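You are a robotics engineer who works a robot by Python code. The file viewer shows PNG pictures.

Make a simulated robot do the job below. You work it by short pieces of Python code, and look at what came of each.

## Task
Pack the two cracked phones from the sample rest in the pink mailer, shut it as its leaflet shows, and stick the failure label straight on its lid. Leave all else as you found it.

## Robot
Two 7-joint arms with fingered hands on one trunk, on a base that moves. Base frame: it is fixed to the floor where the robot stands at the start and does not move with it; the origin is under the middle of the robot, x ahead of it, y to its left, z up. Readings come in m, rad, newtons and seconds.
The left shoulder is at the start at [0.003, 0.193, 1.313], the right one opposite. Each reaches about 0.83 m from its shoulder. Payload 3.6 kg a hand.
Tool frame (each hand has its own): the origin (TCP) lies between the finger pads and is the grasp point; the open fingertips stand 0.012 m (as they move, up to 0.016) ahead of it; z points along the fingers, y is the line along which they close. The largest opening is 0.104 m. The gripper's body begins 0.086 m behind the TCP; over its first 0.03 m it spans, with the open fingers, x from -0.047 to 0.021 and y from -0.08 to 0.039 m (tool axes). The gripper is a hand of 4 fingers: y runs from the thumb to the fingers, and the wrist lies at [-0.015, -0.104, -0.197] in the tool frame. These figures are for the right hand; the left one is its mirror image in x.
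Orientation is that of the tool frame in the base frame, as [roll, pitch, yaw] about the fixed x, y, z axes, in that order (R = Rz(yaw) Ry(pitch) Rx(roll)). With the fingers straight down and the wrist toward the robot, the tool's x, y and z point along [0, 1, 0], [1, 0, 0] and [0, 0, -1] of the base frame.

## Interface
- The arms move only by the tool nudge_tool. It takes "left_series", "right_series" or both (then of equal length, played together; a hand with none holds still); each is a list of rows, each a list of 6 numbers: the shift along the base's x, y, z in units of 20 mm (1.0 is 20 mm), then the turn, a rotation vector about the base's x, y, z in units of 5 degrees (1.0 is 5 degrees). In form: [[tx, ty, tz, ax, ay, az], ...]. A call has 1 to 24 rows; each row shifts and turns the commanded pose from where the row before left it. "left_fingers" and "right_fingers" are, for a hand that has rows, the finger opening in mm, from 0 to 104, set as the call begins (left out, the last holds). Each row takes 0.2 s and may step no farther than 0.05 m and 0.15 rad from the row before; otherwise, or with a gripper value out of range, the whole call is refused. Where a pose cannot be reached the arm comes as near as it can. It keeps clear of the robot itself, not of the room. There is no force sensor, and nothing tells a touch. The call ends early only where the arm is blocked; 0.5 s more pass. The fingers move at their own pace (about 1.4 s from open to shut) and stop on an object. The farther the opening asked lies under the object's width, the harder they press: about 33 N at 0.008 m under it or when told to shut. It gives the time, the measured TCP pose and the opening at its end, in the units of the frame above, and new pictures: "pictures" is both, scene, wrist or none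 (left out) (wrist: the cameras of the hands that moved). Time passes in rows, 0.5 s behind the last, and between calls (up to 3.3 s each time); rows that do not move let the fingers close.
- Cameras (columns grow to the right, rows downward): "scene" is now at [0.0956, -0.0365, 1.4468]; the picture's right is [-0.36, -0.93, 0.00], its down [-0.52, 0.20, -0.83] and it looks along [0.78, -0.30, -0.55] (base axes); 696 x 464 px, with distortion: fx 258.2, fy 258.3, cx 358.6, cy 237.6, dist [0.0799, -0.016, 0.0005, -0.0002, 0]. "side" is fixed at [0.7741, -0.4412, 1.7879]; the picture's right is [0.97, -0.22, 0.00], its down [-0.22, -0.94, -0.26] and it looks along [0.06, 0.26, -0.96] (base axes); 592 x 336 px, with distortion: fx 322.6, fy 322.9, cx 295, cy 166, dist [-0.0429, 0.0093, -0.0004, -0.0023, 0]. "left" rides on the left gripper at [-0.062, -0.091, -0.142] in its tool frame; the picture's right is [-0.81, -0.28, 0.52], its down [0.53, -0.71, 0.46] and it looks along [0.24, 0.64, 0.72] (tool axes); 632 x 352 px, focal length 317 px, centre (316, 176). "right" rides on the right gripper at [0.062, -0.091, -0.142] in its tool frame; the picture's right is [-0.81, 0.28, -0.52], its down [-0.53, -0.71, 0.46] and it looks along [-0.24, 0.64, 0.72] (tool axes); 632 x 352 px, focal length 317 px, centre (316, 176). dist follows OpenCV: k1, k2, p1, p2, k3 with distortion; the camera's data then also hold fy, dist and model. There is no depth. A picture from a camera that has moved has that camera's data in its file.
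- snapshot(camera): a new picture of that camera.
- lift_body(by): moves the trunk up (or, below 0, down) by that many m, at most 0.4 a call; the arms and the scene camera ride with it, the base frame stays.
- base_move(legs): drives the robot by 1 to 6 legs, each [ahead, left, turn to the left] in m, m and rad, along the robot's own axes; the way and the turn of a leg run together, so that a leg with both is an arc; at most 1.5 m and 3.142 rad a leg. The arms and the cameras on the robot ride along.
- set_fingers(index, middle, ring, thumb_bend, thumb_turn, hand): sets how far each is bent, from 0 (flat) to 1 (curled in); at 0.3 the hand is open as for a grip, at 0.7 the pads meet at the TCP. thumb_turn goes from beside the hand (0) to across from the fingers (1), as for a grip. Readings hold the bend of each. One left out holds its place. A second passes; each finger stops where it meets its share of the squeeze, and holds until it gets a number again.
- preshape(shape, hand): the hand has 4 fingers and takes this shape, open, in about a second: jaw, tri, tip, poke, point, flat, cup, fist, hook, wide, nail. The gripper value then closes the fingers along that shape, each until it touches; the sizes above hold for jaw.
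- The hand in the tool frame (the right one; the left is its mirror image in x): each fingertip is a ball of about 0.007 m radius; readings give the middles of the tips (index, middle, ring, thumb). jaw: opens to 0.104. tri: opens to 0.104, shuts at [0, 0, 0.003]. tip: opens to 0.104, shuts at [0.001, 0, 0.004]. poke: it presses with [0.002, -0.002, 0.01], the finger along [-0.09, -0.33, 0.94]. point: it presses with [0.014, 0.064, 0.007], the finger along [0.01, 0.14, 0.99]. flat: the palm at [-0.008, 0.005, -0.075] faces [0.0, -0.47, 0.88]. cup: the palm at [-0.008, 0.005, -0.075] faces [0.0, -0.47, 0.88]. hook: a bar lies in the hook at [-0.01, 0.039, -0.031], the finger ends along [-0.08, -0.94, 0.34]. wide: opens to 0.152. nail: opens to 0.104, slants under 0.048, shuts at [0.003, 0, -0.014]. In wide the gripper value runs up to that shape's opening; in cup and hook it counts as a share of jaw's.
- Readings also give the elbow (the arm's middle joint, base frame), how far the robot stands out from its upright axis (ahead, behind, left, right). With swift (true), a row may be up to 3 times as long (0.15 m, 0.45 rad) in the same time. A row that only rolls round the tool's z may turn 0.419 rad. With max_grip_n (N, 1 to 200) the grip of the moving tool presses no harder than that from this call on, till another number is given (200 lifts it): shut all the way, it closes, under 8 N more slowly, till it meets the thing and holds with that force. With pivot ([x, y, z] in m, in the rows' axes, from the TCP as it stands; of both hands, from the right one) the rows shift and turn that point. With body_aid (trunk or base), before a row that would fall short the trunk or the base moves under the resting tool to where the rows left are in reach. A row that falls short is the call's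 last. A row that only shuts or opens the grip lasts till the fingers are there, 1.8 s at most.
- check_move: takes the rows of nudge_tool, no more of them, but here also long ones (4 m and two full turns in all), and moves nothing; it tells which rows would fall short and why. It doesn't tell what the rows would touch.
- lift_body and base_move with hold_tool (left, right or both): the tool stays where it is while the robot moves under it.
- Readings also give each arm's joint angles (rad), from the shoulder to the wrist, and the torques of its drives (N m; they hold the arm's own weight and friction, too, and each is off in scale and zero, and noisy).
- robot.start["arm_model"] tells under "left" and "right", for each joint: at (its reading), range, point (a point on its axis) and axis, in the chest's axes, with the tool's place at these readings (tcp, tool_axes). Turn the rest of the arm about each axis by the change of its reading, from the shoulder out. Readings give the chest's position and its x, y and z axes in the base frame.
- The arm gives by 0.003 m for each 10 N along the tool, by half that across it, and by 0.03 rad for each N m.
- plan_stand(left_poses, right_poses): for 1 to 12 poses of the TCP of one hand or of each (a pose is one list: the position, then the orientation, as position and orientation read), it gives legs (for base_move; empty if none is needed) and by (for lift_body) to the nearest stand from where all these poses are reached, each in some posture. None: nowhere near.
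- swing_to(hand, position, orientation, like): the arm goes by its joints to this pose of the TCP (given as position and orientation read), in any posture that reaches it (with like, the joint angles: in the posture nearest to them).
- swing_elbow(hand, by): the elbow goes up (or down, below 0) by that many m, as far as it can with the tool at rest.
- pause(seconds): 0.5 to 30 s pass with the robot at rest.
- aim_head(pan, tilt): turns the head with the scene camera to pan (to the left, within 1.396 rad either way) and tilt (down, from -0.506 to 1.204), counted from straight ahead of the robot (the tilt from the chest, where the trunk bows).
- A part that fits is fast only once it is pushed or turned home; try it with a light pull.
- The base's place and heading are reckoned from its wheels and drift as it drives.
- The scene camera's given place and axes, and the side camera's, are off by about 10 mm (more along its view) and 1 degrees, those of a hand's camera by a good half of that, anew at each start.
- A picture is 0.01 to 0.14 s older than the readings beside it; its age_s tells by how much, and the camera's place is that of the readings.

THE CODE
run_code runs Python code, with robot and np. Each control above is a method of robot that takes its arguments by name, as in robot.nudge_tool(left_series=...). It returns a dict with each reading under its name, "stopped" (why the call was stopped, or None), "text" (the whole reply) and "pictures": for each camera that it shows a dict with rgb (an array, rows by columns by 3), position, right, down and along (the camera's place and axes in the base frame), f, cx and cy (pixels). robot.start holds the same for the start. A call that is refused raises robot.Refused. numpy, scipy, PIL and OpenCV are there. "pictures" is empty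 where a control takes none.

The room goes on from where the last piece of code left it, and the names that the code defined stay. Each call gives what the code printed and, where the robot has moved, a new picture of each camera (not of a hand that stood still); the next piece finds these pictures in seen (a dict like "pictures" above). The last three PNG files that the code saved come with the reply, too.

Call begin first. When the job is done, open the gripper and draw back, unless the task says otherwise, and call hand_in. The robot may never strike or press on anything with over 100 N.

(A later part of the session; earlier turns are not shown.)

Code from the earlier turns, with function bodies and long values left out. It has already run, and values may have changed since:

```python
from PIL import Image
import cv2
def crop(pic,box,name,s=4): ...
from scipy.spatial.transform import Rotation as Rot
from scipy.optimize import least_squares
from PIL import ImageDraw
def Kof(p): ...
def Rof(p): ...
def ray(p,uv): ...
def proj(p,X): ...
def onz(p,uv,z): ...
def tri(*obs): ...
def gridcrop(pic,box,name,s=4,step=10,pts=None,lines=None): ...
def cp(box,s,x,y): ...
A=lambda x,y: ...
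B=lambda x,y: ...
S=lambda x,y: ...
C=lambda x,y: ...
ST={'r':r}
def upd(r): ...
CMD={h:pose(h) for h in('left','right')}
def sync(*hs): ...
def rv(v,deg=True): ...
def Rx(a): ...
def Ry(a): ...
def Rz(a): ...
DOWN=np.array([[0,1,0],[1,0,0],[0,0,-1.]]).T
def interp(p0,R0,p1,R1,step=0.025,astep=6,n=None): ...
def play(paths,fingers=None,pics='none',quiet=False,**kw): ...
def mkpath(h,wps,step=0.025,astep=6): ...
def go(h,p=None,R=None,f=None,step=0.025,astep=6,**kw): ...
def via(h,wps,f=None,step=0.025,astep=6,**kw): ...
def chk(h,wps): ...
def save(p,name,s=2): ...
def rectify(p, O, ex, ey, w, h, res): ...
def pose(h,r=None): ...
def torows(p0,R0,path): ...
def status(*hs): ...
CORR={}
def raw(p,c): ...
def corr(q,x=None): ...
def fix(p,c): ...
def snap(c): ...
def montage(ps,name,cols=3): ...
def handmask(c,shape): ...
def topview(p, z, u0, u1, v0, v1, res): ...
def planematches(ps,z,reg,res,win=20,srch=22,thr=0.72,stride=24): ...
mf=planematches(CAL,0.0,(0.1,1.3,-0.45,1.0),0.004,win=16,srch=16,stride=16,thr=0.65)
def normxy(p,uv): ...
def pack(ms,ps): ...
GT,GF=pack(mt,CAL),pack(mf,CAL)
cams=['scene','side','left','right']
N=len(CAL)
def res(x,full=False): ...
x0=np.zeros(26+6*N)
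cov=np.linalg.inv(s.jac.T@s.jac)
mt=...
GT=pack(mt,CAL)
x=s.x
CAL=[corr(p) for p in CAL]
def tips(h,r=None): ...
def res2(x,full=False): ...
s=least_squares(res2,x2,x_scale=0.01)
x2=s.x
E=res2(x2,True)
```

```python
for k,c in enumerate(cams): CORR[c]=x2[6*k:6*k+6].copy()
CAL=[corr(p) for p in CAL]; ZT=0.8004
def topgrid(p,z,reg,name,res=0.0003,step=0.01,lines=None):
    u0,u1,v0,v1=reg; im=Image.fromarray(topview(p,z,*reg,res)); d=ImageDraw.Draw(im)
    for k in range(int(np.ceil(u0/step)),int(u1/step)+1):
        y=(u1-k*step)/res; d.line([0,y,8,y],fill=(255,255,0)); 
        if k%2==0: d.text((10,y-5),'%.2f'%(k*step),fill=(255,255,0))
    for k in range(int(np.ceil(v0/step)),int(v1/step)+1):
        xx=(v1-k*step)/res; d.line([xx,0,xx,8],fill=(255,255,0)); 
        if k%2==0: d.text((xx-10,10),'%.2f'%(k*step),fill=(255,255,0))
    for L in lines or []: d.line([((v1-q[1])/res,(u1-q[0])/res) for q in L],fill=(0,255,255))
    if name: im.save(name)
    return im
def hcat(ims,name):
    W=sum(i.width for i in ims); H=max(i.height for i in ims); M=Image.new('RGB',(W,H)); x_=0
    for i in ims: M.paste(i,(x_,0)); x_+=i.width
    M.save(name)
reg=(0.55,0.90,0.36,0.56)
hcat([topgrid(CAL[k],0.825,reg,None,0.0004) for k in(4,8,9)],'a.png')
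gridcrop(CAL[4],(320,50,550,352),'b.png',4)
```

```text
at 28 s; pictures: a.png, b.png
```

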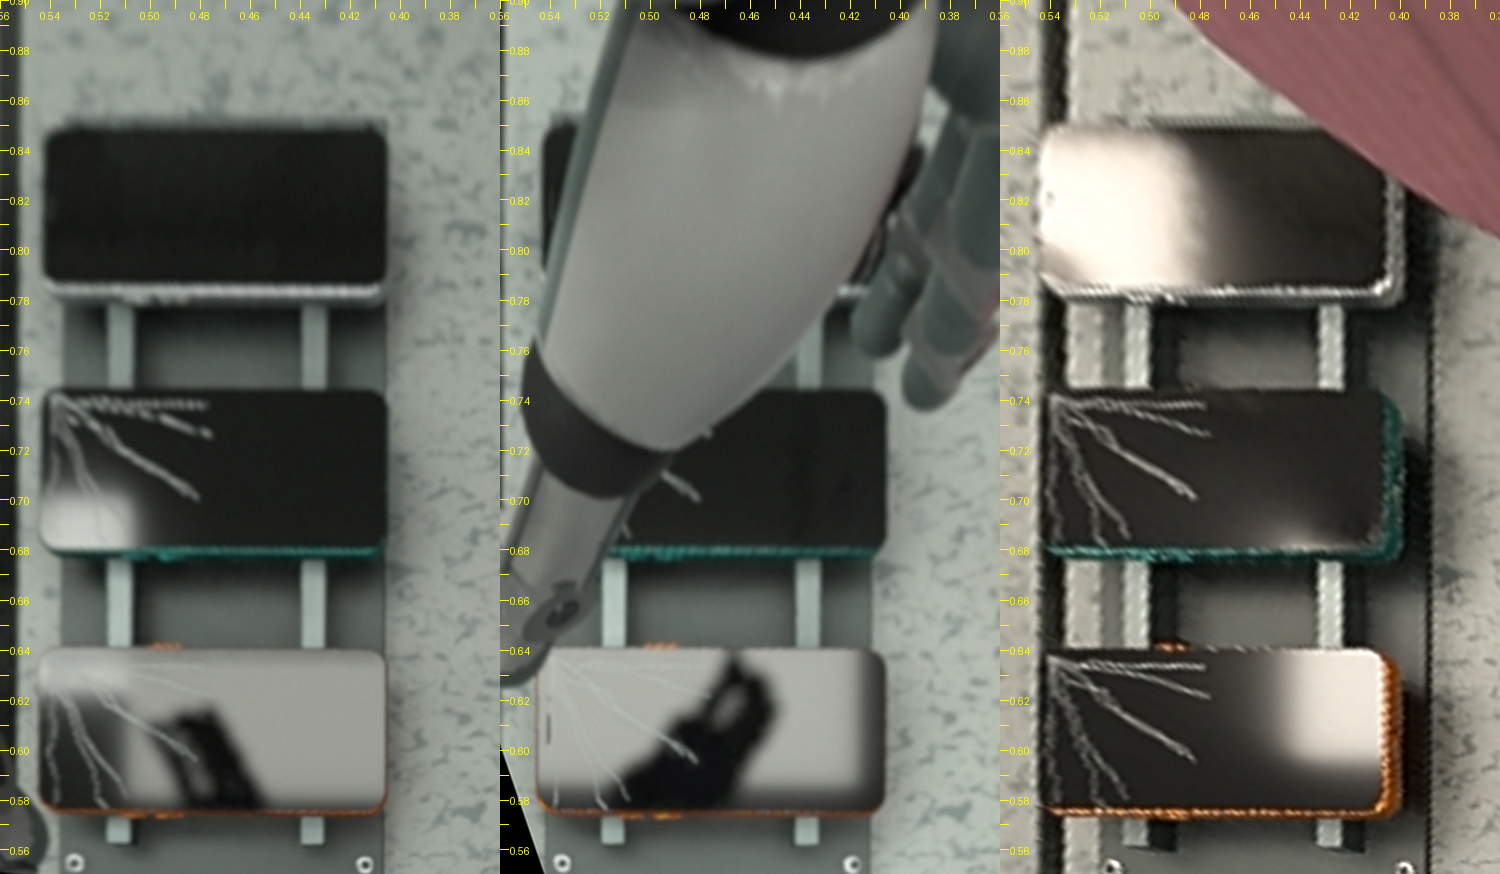

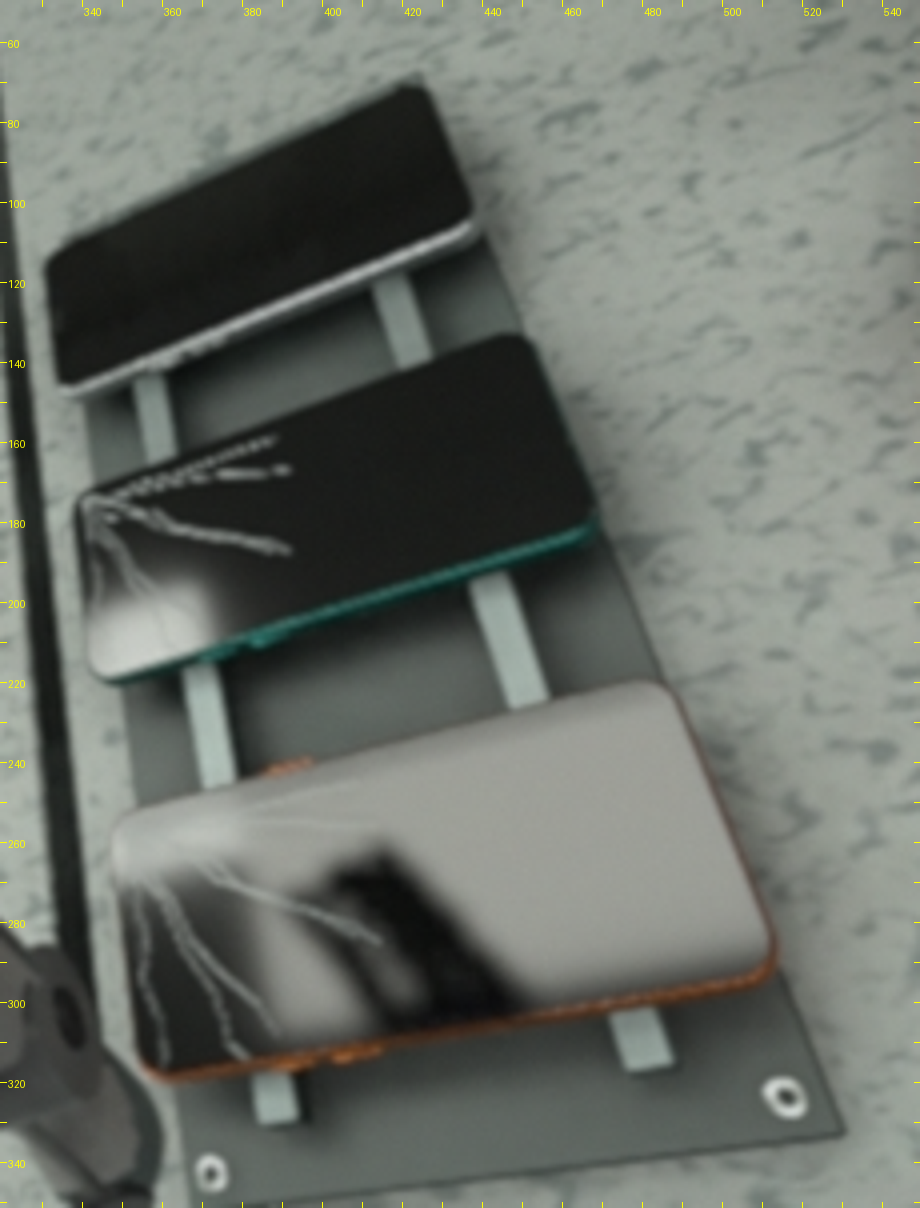

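```python
reg=(0.57,0.78,0.05,0.33)
hcat([topgrid(CAL[k],0.866,reg,None,0.0004) for k in(10,7)],'a.png')
hcat([topgrid(CAL[k],0.866,reg,None,0.0004) for k in(6,5)],'b.png')
gridcrop(CAL[0],(280,160,430,310),'c.png',8)
```

```text
at 28 s; pictures: a.png, b.png, c.png
```

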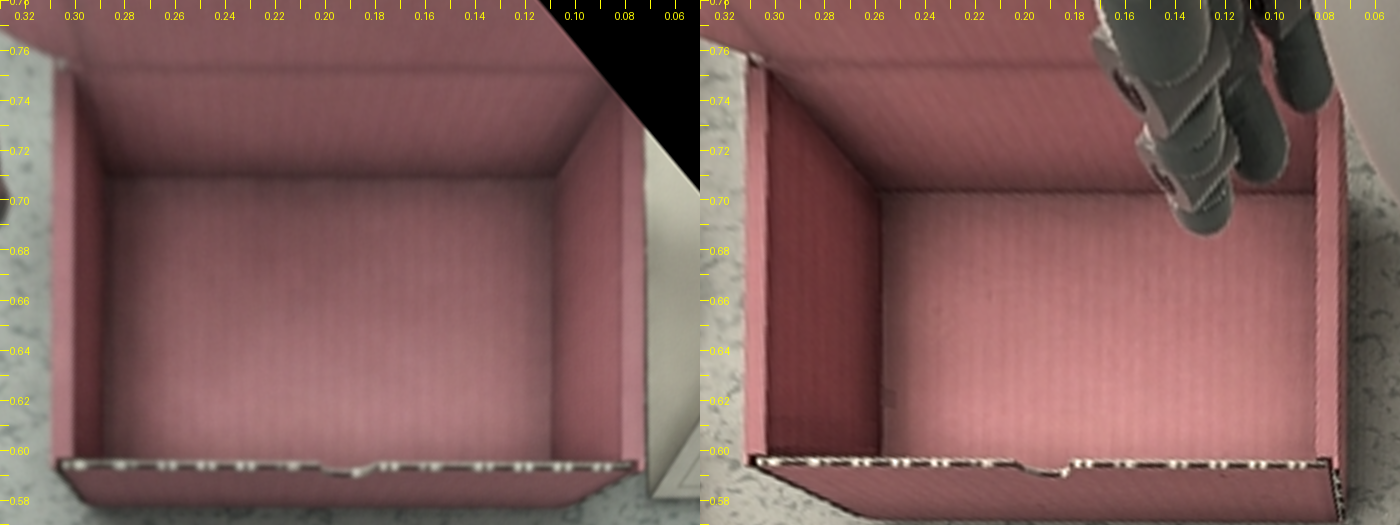

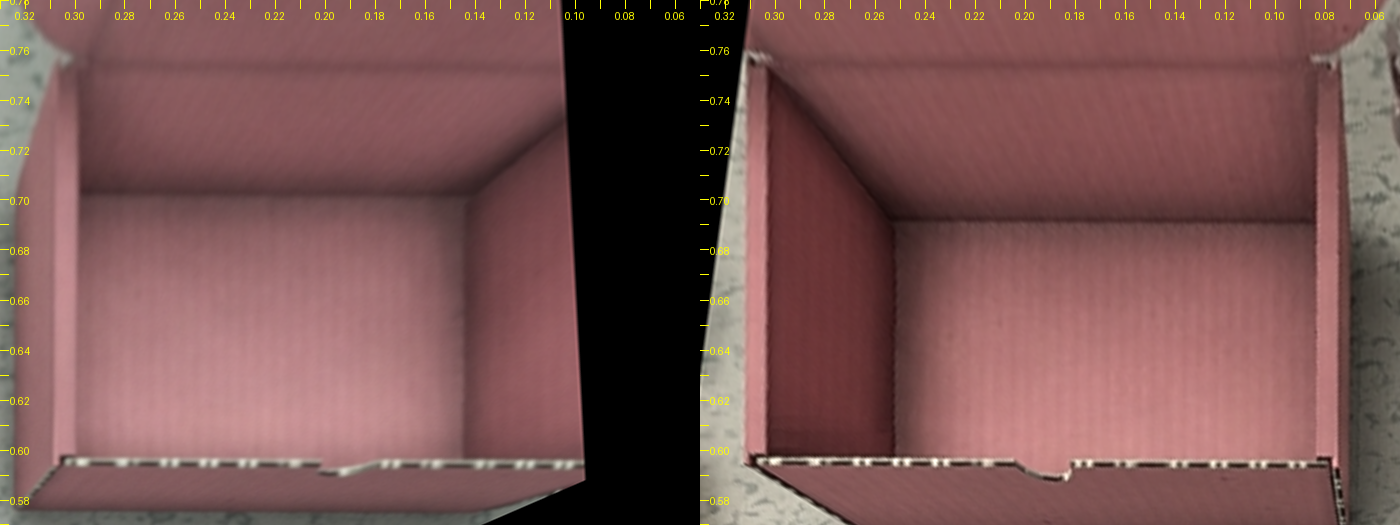

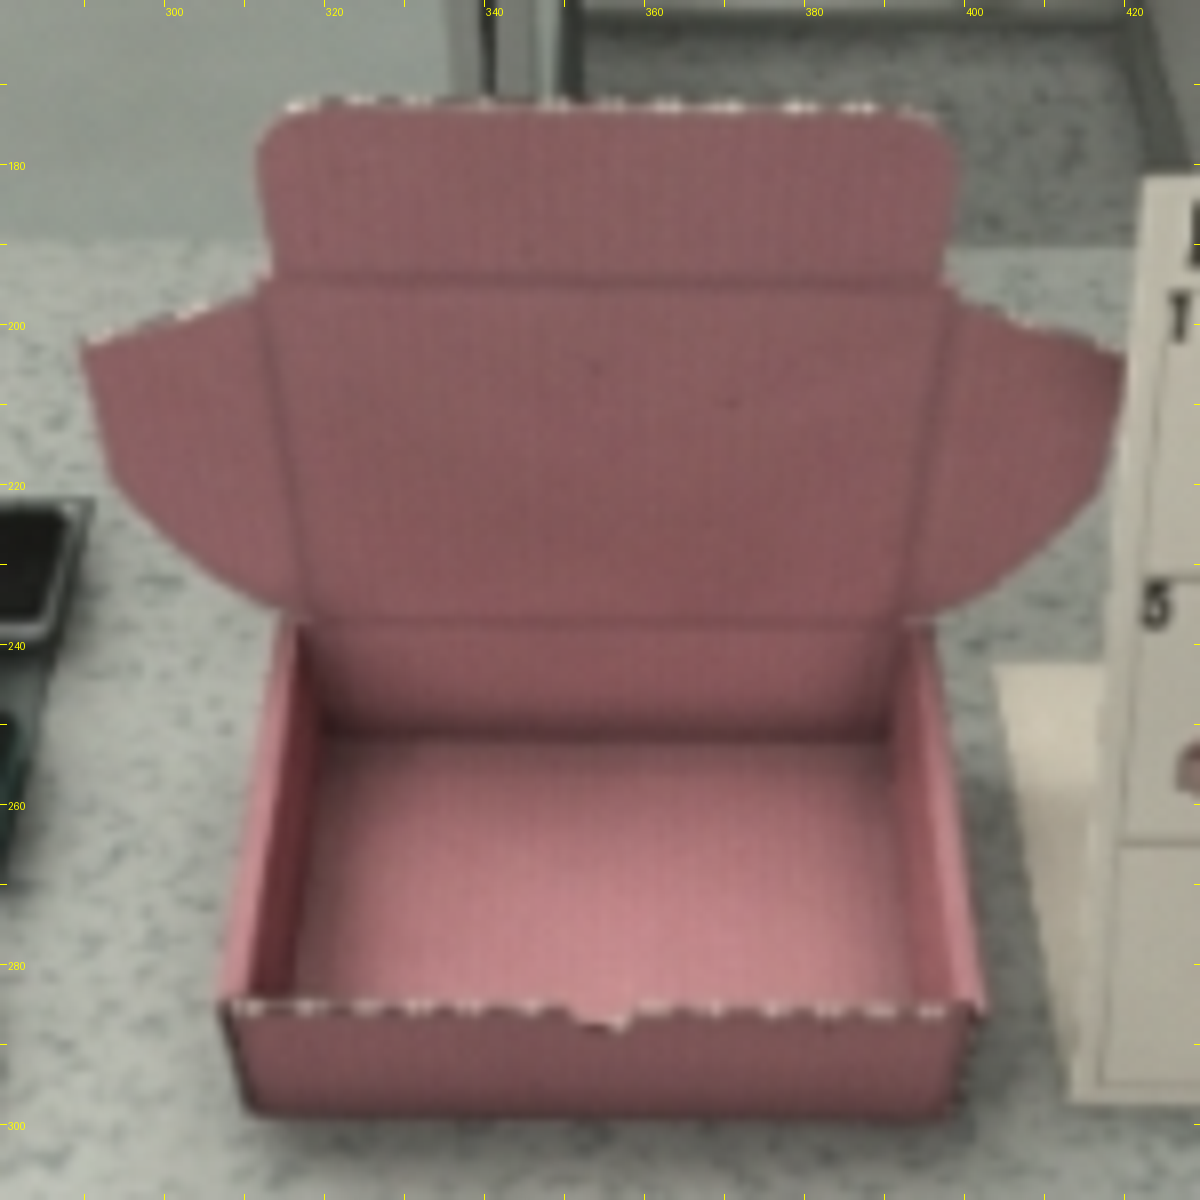

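```python
def planegrid(p,O,ex,ey,xr,yr,res=0.0005,step=0.01):
    # ex to the right, ey up
    im=Image.fromarray(rectify(p,O+ex*xr[0]+ey*yr[1],ex,-ey,xr[1]-xr[0],yr[1]-yr[0],res)); d=ImageDraw.Draw(im)
    for k in range(int(np.ceil(yr[0]/step)),int(yr[1]/step)+1):
        y=(yr[1]-k*step)/res; d.line([0,y,8,y],fill=(255,255,0))
        if k%2==0: d.text((10,y-5),'%.2f'%(k*step),fill=(255,255,0))
    for k in range(int(np.ceil(xr[0]/step)),int(xr[1]/step)+1):
        xx=(k*step-xr[0])/res; d.line([xx,0,xx,8],fill=(255,255,0))
        if k%2==0: d.text((xx-10,10),'%.2f'%(k*step),fill=(255,255,0))
    return im
def gridims(ims,name,cols=2):
    W=max(i.width for i in ims); H=max(i.height for i in ims); M=Image.new('RGB',(W*cols,H*((len(ims)+cols-1)//cols)))
    for k,i in enumerate(ims): M.paste(i,(k%cols*W,k//cols*H))
    M.save(name)
a=np.radians(100)
HO=np.array([0.7525,0.192,0.867]); ey=np.array([-np.cos(a),0,np.sin(a)])
gridims([planegrid(CAL[k],HO,np.array([0,-1.,0]),ey,(-0.19,0.19),(-0.02,0.23)) for k in(0,9,12,13)],'a.png')
```

```text
at 28 s; pictures: a.png
```

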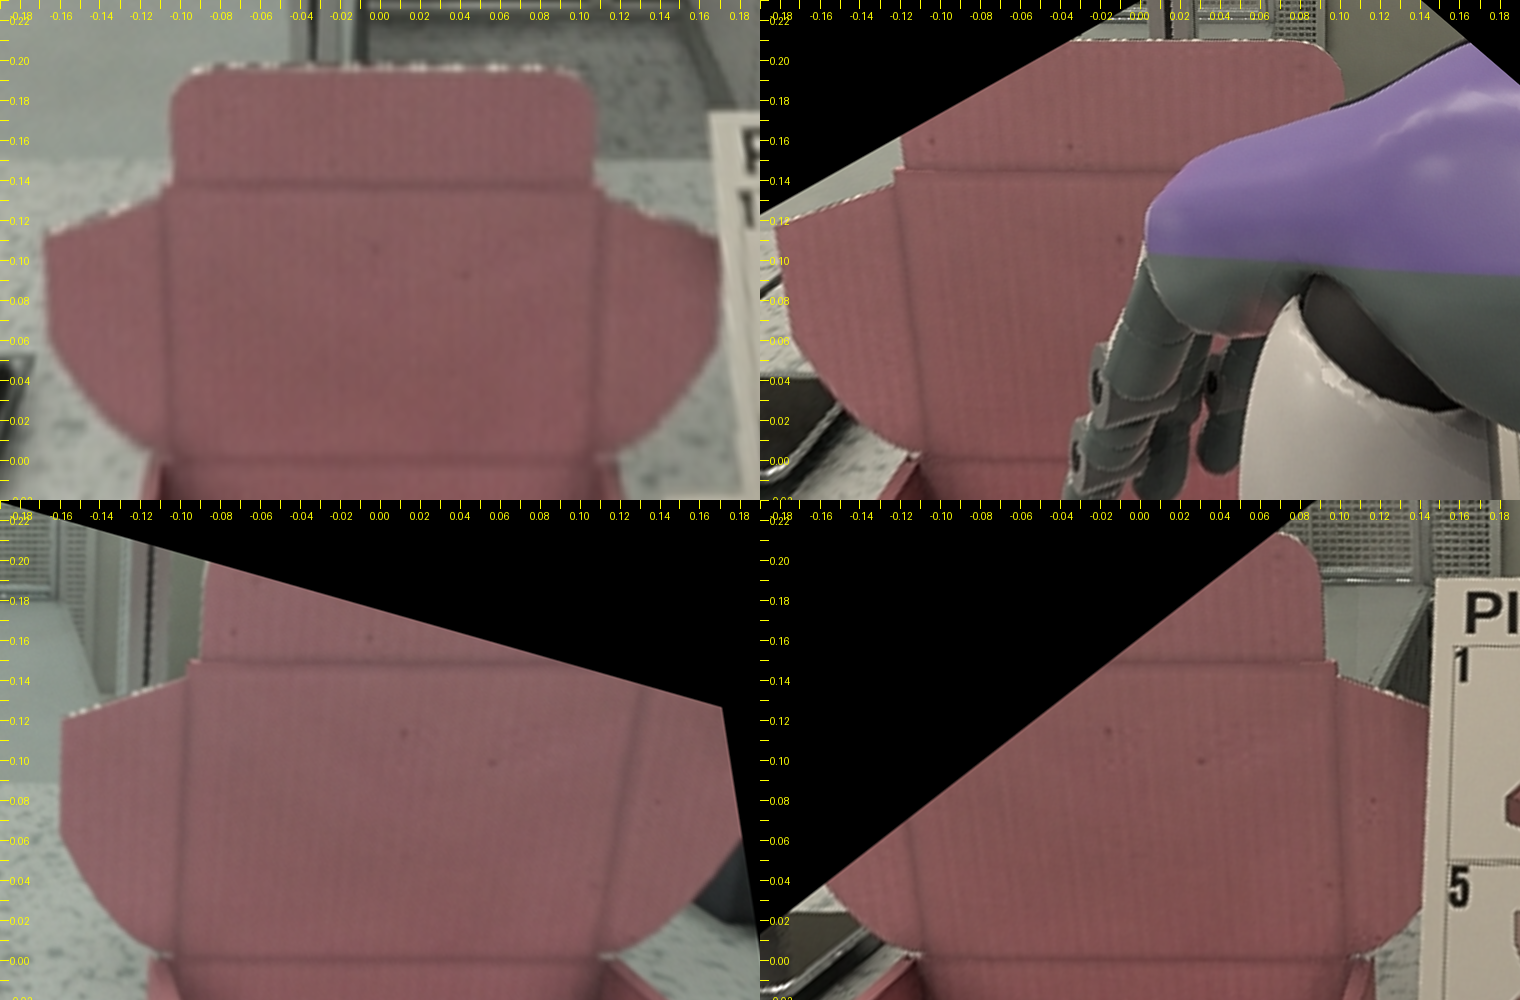

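```python
a=np.radians(92)
ey=np.array([-np.cos(a),0,np.sin(a)])
gridims([planegrid(CAL[k],HO,np.array([0,-1.,0]),ey,(-0.19,0.19),(-0.02,0.23)) for k in(0,9,12,13)],'a.png')
```

```text
at 28 s; pictures: a.png
```

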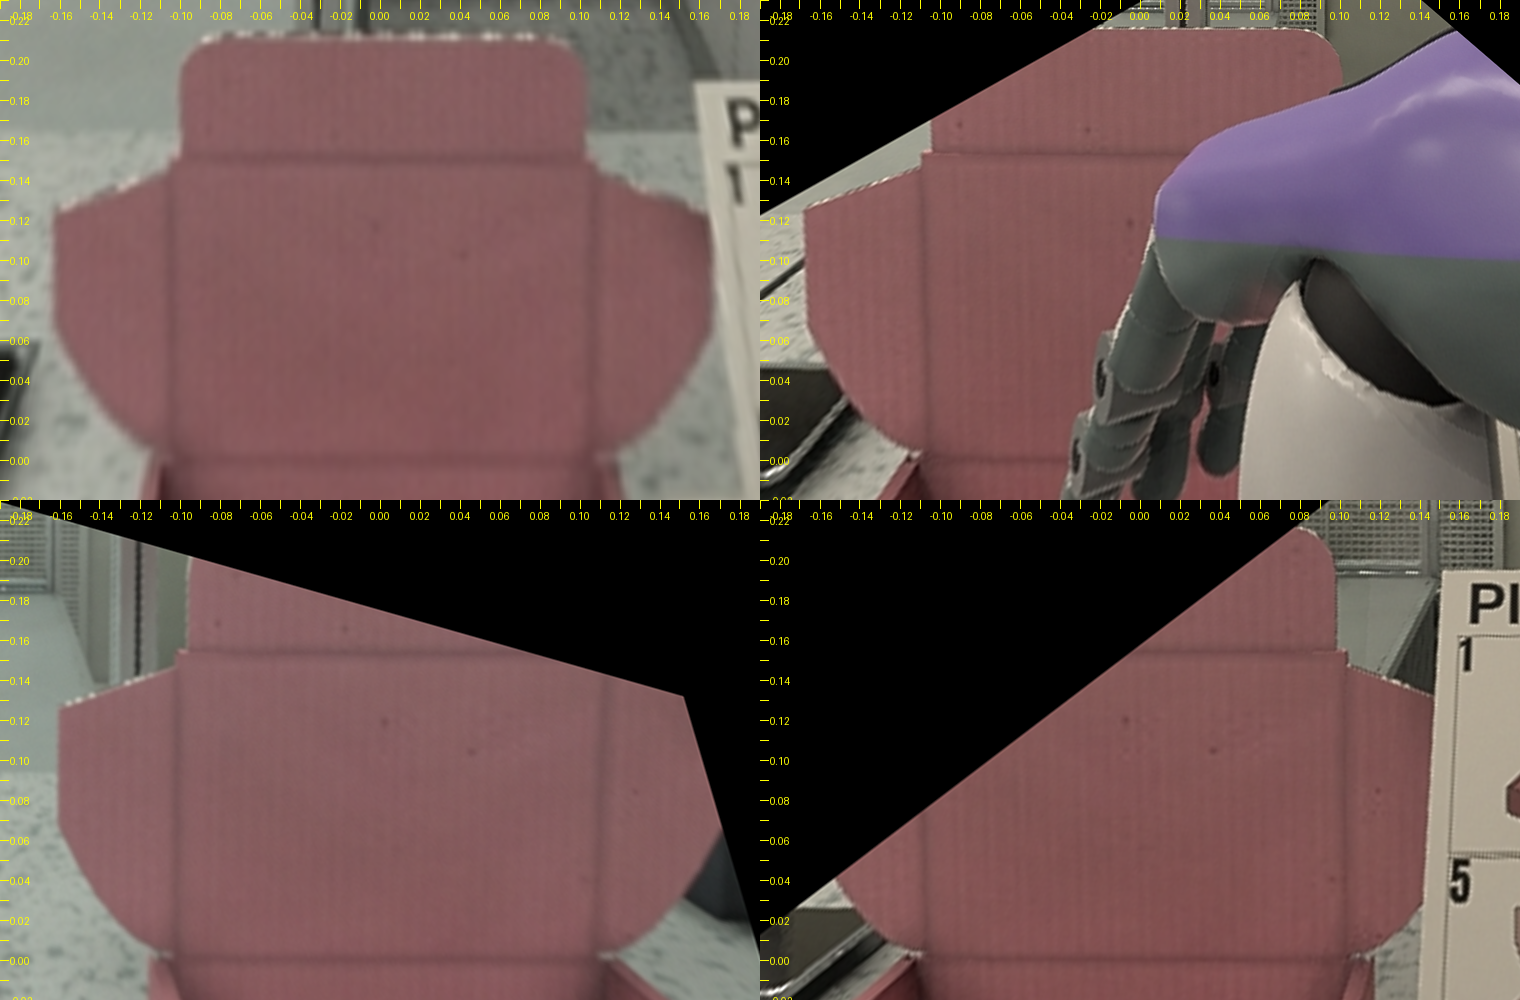

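```python
r=play({'left':mkpath('left',[([0.608,0.47,0.93],DOWN)]),'right':mkpath('right',[([0.52,-0.03,1.06],DOWN)])})
def grip(h,w,n=3,**kw):
    return play({h:[CMD[h]]*n},{h:w},quiet=True,**kw)
for shape in('tri','jaw'):
    upd(robot.preshape(shape=shape,hand='left'))
    for w in(85,66,40,15,0):
        r=grip('left',w,1); print(shape,w,r['left_grip_width'],np.array(r['left_fingertips']).ravel(),r['left_bend'])
r=grip('left',86,1)
```

```text
left p [0.5912 0.4305 0.9725] err mm [-16.8 -39.5  42.5] deg [-12.   -8.6   1.4] w 0.1039 elb [0.199 0.6   1.094] q [ 0.13  0.81 -0.19  2.1   0.56 -1.04  0.64]
right p [ 0.5239 -0.0381  1.0421] err mm [  3.9  -8.1 -17.9] deg [  1.5 -11.2  11. ] w 0.1036 elb [ 0.182 -0.263  1.127] q [-0.04  0.94 -0.04  2.5   0.55 -1.23  0.61]
tri 85 0.0852 [-0.0095  0.0499  0.0036  0.0093  0.05    0.0043  0.0253 -0.0069 -0.0552 -0.0001 -0.0511  0.0037] [0.37, 0.37, 0.95, 0.38, 0.98]
tri 66 0.066 [-0.0093  0.0404  0.0042  0.0087  0.0396  0.0037  0.0253 -0.0069 -0.0552  0.0002 -0.0402  0.003 ] [0.45, 0.45, 0.95, 0.44, 0.99]
tri 40 0.038 [-0.009   0.0272  0.0045  0.0087  0.0261  0.0041  0.0249 -0.0067 -0.0565 -0.0002 -0.0276  0.003 ] [0.55, 0.55, 0.95, 0.56, 1.0]
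tri 15 0.0127 [-0.0079  0.0132  0.0041  0.0098  0.0133  0.0032  0.0249 -0.0067 -0.0565 -0.0012 -0.0108  0.002 ] [0.65, 0.66, 0.95, 0.66, 1.0]
tri 0 0.0 [-0.0096  0.0033  0.0037  0.0108  0.0034  0.0033  0.025  -0.0065 -0.0567  0.0002 -0.0007  0.0024] [0.7, 0.71, 0.96, 0.7, 1.0]
jaw 85 0.0874 [-0.0057  0.0479  0.0063  0.0109  0.0488  0.0047  0.0273  0.0496  0.0002 -0.0004 -0.0497  0.0037] [0.36, 0.37, 0.37, 0.38, 0.99]
jaw 66 0.0657 [-0.0054  0.0399  0.0046  0.0101  0.04    0.0034  0.0267  0.0408  0.      0.0004 -0.041   0.0034] [0.45, 0.45, 0.45, 0.44, 0.99]
jaw 40 0.0404 [-0.006   0.0263  0.0041  0.011   0.0269  0.0026  0.0267  0.0285 -0.0001 -0.0001 -0.0277  0.003 ] [0.55, 0.55, 0.54, 0.55, 1.0]
jaw 15 0.0146 [-0.0055  0.0136  0.0035  0.011   0.0141  0.0046  0.0268  0.0151  0.0002  0.     -0.0137  0.0031] [0.65, 0.65, 0.64, 0.65, 1.0]
jaw 0 0.0 [-0.005   0.0057  0.0036  0.0103  0.0029  0.0027  0.0266  0.0038 -0.0008  0.0003 -0.0011  0.0022] [0.7, 0.71, 0.71, 0.7, 1.0]
at 45 s; pictures: scene, right, left, side
```

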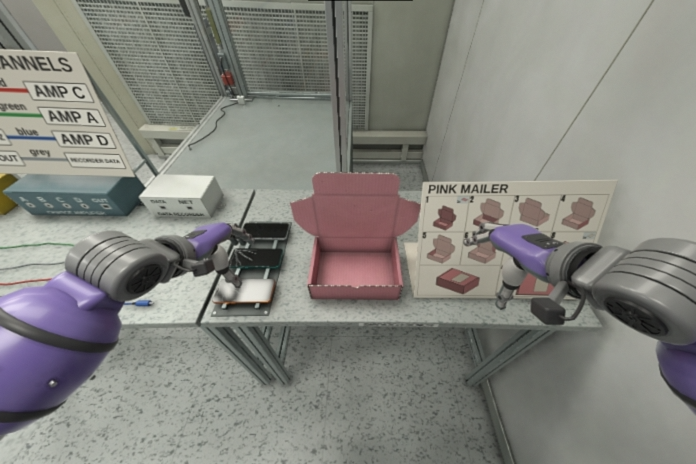

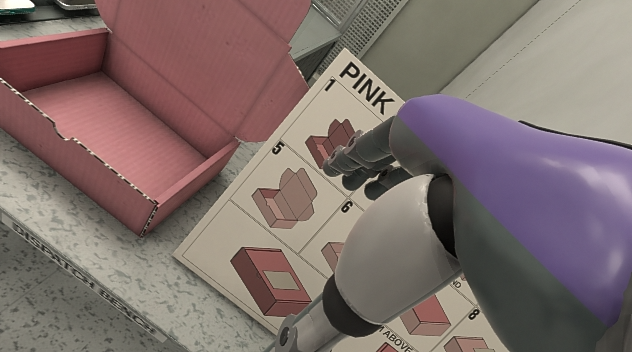

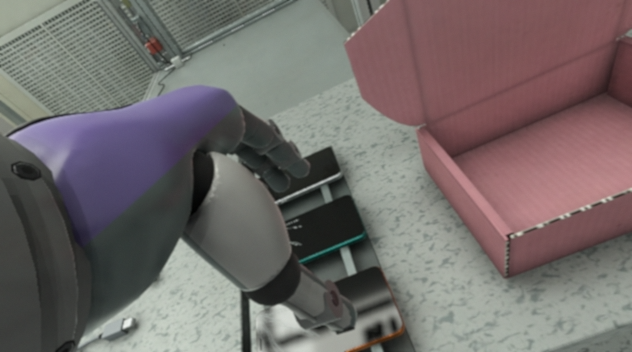

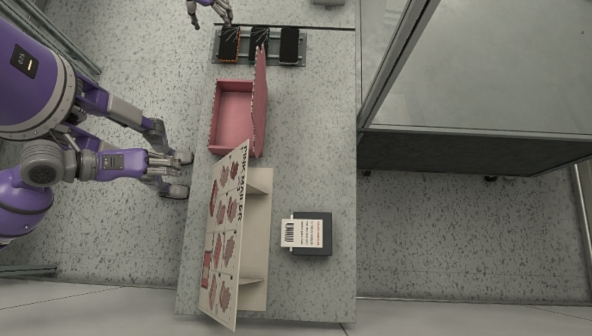

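```python
print([k for k in r.keys()])
sync(); status()
def play(paths,fingers=None,pics='none',quiet=False,tol=0.008,**kw):
    n=max(len(v) for v in paths.values())
    paths={h:list(v)+[v[-1]]*(n-len(v)) for h,v in paths.items()}
    for i in range(0,n,24):
        a=dict(kw)
        for h,v in paths.items():
            a[h+'_series']=torows(*CMD[h],v[i:i+24])
            if fingers and h in fingers and i==0: a[h+'_fingers']=fingers[h]
        if pics!='none' and i+24>=n: a['pictures']=pics
        r=upd(robot.nudge_tool(**a)); r['bad']=False
        for h,v in paths.items(): CMD[h]=v[i:i+24][-1]
        extra=[l for l in r['text'].split('\n') if l.split(':')[0] not in robot.start.keys() and l.strip()]
        if extra: print('MSG',extra)
        bad=r.get('stopped') or any(np.linalg.norm(pose(h)[0]-CMD[h][0])>tol or np.linalg.norm(Rot.from_matrix(pose(h)[1]@CMD[h][1].T).as_rotvec())>0.08 for h in paths)
        if bad:
            print('SHORT'); status(*paths); sync(*paths); r['bad']=True; return r
    if not quiet: status(*paths)
    return r
def must(r):
    if r.get('bad') or r.get('stopped'): raise SystemError('move fell short')
    return r
chk('right',[([0.55,-0.04,1.05],DOWN)])
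must(go('right',[0.55,-0.04,1.05],DOWN))
upd(robot.preshape(shape='tri',hand='left'))
must(go('left',[0.608,0.472,0.90],DOWN,f=86))
must(go('left',[0.608,0.472,0.85],DOWN,step=0.015))
p=snap('left')
def rect(u0,u1,v0,v1,z): return [[u0,v0,z],[u1,v0,z],[u1,v1,z],[u0,v1,z],[u0,v0,z]]
T=tips('left'); print(T)
gridcrop(p,(150,50,632,352),'a.png',3,pts=list(T)+[[t[0],t[1],0.82] for t in T],lines=[rect(.575,.641,.405,.545,.825),rect(.679,.745,.405,.545,.825)])
```

```text
['stopped', 'text', 't', 'left_position', 'left_orientation', 'left_grip_width', 'left_shape', 'left_bend', 'left_fingertips', 'left_joint angles', 'left_joint torques', 'left_elbow', 'right_position', 'right_orientation', 'right_grip_width', 'right_shape', 'right_bend', 'right_fingertips', 'right_joint angles', 'right_joint torques', 'right_elbow', "left joints allow a turn about the tool's z of", 'trunk travel left (down, up)', 'robot x, y, heading', 'stands out', 'chest position', 'chest axes', 'head pan, tilt', 'pictures']
left p [0.5914 0.4306 0.9723] err mm [0. 0. 0.] deg [0. 0. 0.] w 0.0869 elb [0.199 0.6   1.094] q [ 0.13  0.81 -0.19  2.1   0.56 -1.04  0.64]
right p [ 0.524  -0.0382  1.042 ] err mm [0. 0. 0.] deg [0. 0. 0.] w 0.1036 elb [ 0.181 -0.262  1.128] q [-0.04  0.94 -0.04  2.51  0.55 -1.23  0.61]
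every row is in reach
right fingertips at the last pose, as now bent (base frame): [[0.577, -0.189, 1.047], [0.574, -0.206, 1.046], [0.569, -0.222, 1.05], [0.462, -0.165, 1.049]]
MSG ["right joints allow a turn about the tool's z of: [0.524, -4.014]"]
right p [ 0.5479 -0.0385  1.0505] err mm [-2.1  1.5  0.5] deg [0.4 0.  0.1] w 0.1036 elb [ 0.262 -0.233  1.113] q [ 0.38  0.84 -0.27  2.37  0.61 -1.64  0.73]
MSG ["left joints allow a turn about the tool's z of: [3.142, -3.491]"]
left p [0.6102 0.471  0.8996] err mm [ 2.2 -1.  -0.4] deg [ 0.1 -0.3 -0.1] w 0.084 elb [0.231 0.586 1.09 ] q [ 0.28  0.77 -0.36  1.83  0.49 -1.07  0.48]
MSG ["left joints allow a turn about the tool's z of: [2.269, -2.967]"]
left p [0.6106 0.4694 0.8492] err mm [ 2.6 -2.6 -0.8] deg [-0.  -0.1 -0.2] w 0.084 elb [0.23  0.571 1.075] q [ 0.26  0.71 -0.4   1.7   0.44 -0.95  0.46]
[[0.6604 0.461  0.8452]
 [0.6608 0.478  0.8461]
 [0.6038 0.4943 0.9045]
 [0.5592 0.4692 0.8459]]
at 49 s; pictures: scene, right, left, side, a.png
```

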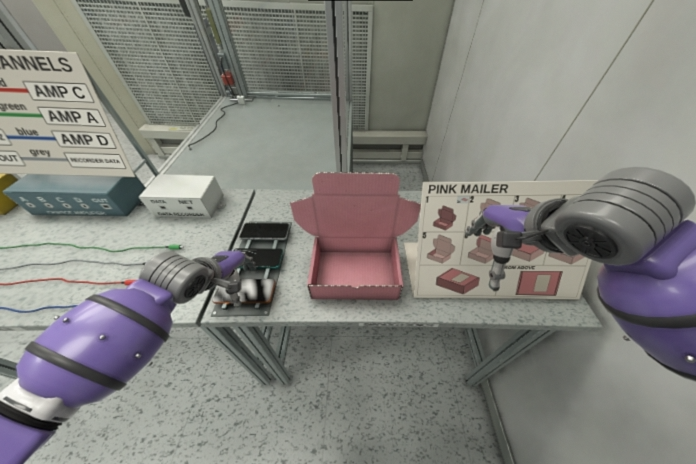

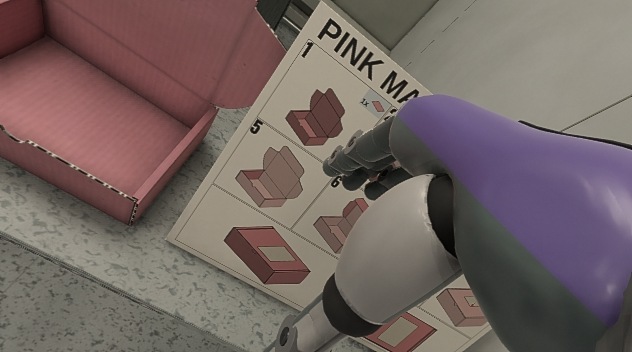

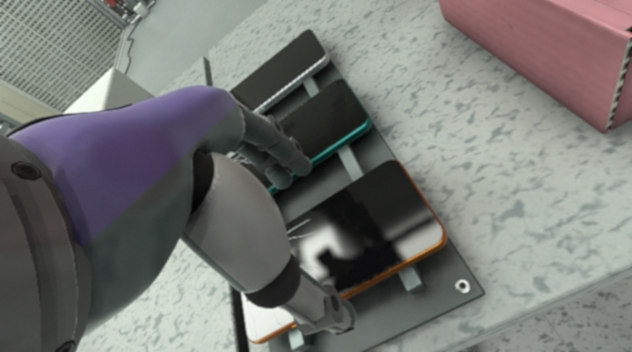

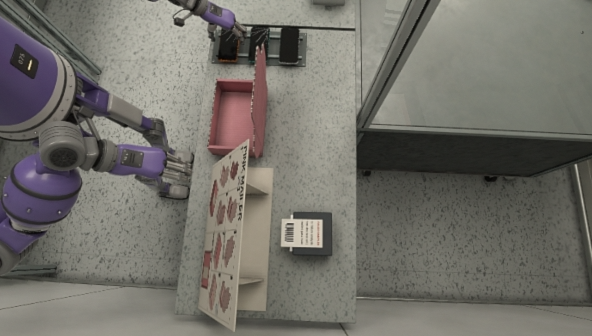

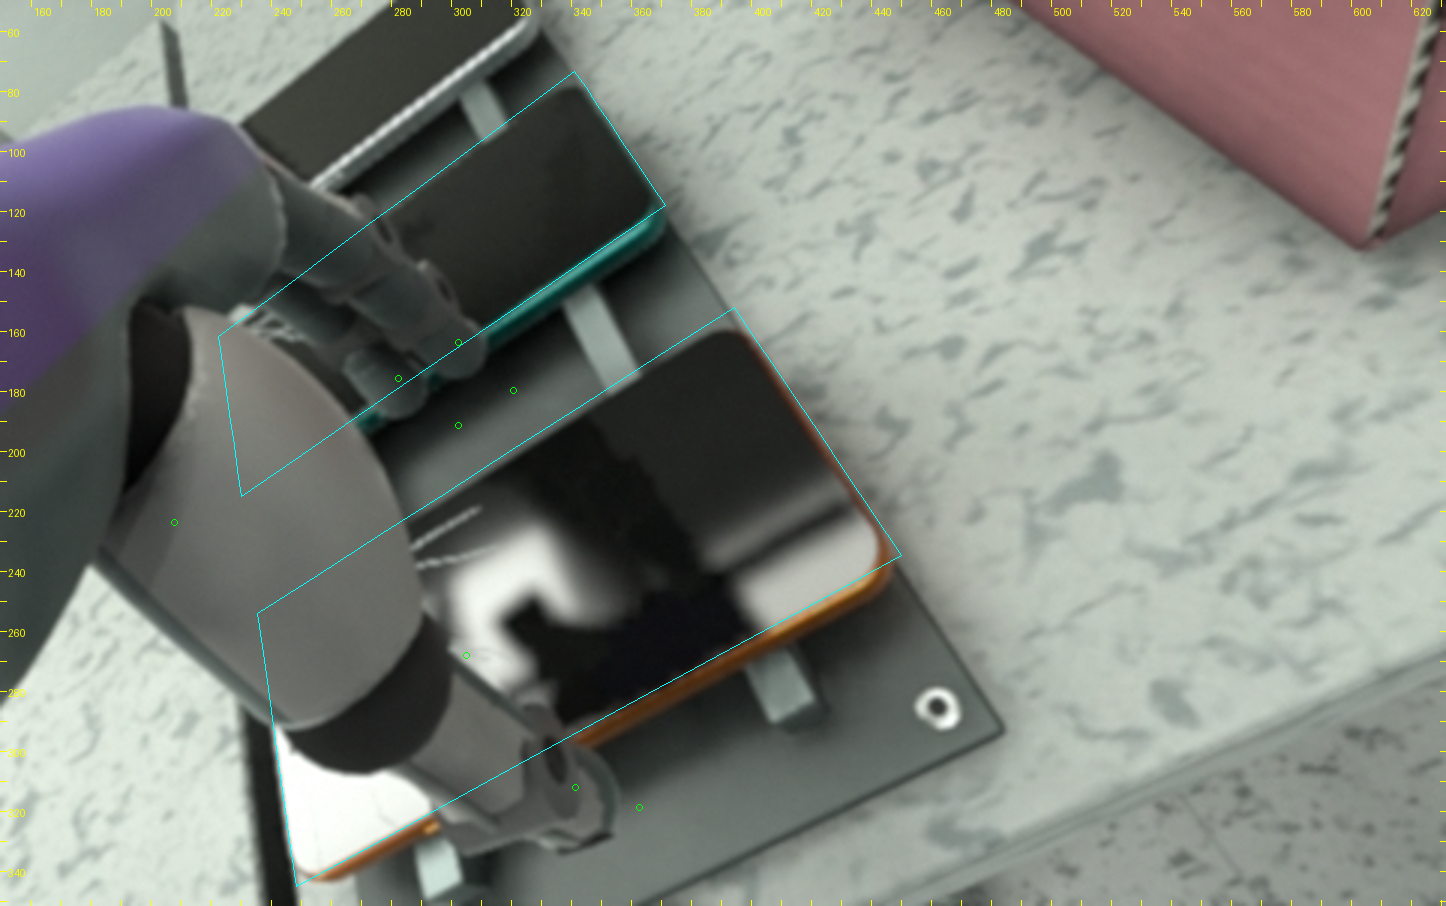

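```python
_play=play
def play(paths,fingers=None,pics='none',quiet=False,tol=0.008,**kw):
    n=max(len(v) for v in paths.values())
    paths={h:list(v)+[v[-1]]*(n-len(v)) for h,v in paths.items()}
    for i in range(0,n,24):
        a=dict(kw)
        for h,v in paths.items():
            a[h+'_series']=torows(*CMD[h],v[i:i+24])
            if fingers and h in fingers and i==0: a[h+'_fingers']=fingers[h]
        r=upd(robot.nudge_tool(**a)); r['bad']=False
        for h,v in paths.items(): CMD[h]=v[i:i+24][-1]
        extra=[l for l in r['text'].split('\n') if l.split(':')[0] not in robot.start.keys() and l.strip() and 'joints allow' not in l]
        if extra: print('MSG',extra)
        bad=r.get('stopped') or any(np.linalg.norm(pose(h)[0]-CMD[h][0])>tol or np.linalg.norm(Rot.from_matrix(pose(h)[1]@CMD[h][1].T).as_rotvec())>0.08 for h in paths)
        if bad:
            print('SHORT'); status(*paths); sync(*paths); r['bad']=True; return r
    if not quiet: status(*paths)
    return r
def fine(h,p=None,R=None,**kw):
    p=CMD[h][0] if p is None else p; R=CMD[h][1] if R is None else R
    sync(h); return go(h,p,R,**kw)
must(fine('left',[0.608,0.473,0.835],DOWN,step=0.01))
must(fine('left',[0.608,0.473,0.823],DOWN,step=0.006))
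r=grip('left',0,8,max_grip_n=15); print(r['left_grip_width'],tips('left'))
must(go('left',[0.608,0.473,0.85],step=0.007))
p=snap('left'); gridcrop(p,(150,50,632,352),'a.png',3,pts=tips('left'))
```

```text
left p [0.6069 0.4749 0.8371] err mm [-1.1  1.9  2.1] deg [-0.1 -0.2  0.4] w 0.084 elb [0.227 0.568 1.072] q [ 0.24  0.7  -0.4   1.66  0.43 -0.91  0.45]
left p [0.6089 0.4718 0.8198] err mm [ 0.9 -1.2 -3.2] deg [ 0.1  0.3 -0.2] w 0.084 elb [0.23  0.562 1.07 ] q [ 0.26  0.68 -0.42  1.6   0.42 -0.87  0.43]
0.0622 [[0.6477 0.4633 0.815 ]
 [0.6476 0.4803 0.8162]
 [0.6045 0.4971 0.885 ]
 [0.5707 0.4721 0.817 ]]
left p [0.6084 0.472  0.8473] err mm [ 0.4 -1.  -2.7] deg [ 0.1  0.3 -0.2] w 0.0619 elb [0.231 0.569 1.077] q [ 0.26  0.71 -0.39  1.69  0.44 -0.95  0.45]
at 55 s; pictures: scene, left, side, a.png
```

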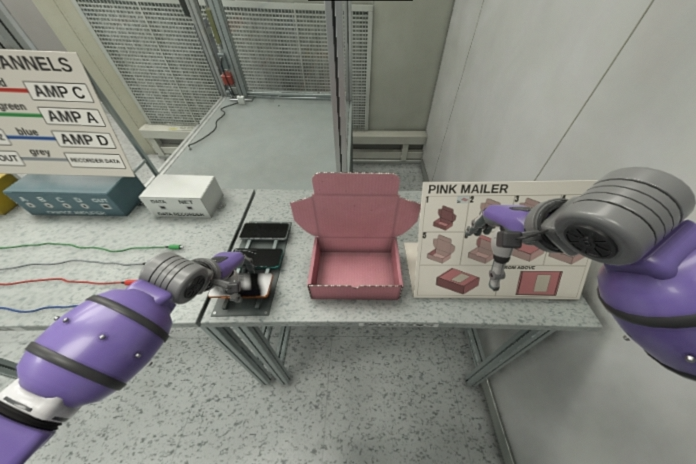

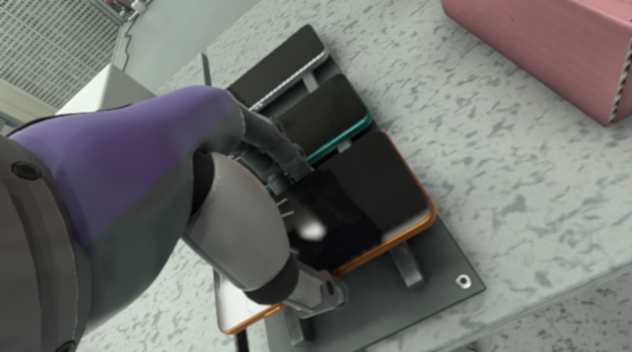

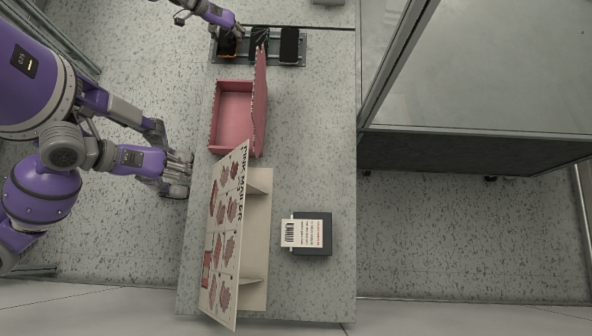

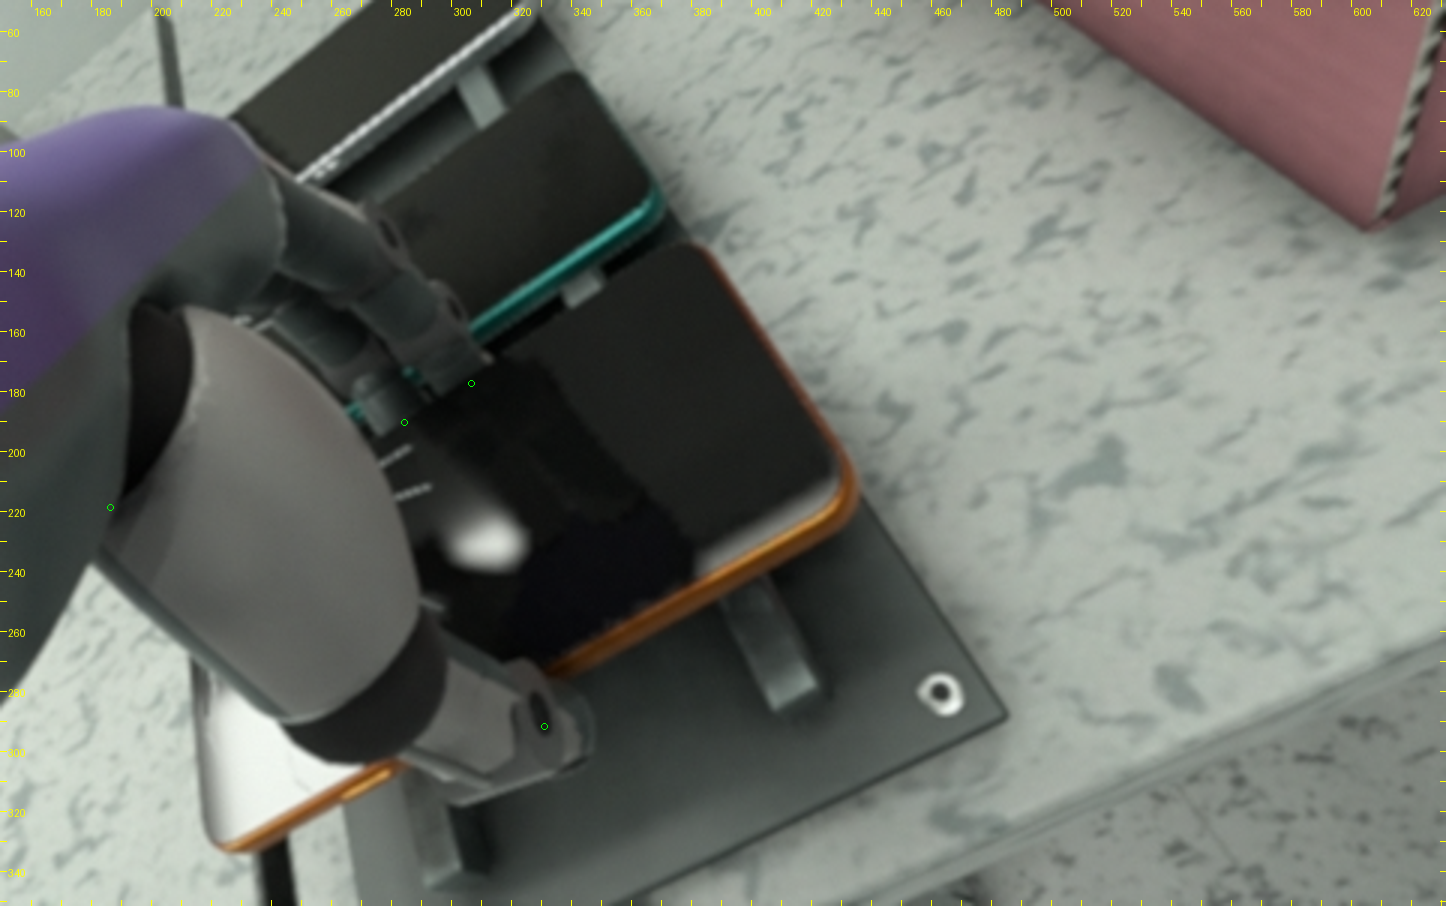

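```python
def phone_outline(h,c_tool=(0.003,0,-0.005)):
    p,R=pose(h); c=np.array(c_tool)
    return [p+R@(c+[a*0.07,b*0.033,0]) for a,b in((-1,-1),(1,-1),(1,1),(-1,1),(-1,-1))]
must(via('left',[([0.62,0.473,0.905],None),([0.66,0.19,0.905],None),([0.674,0.19,0.88],None)],step=0.02))
p=snap('left'); print(ST['r']['left_grip_width'])
box_lines=[rect(.596,.752,.082,.301,.868),rect(.596,.752,.082,.301,.803)]
gridcrop(p,(0,0,632,352),'a.png',2.4,lines=[phone_outline('left')]+box_lines)
```

```text
left p [0.6746 0.1902 0.8771] err mm [ 0.6  0.2 -2.9] deg [ 0.1  0.3 -0.2] w 0.0611 elb [0.35  0.395 1.054] q [ 0.66  0.11 -0.79  1.42  0.01 -1.26  0.78]
0.0611
at 59 s; pictures: scene, left, side, a.png
```

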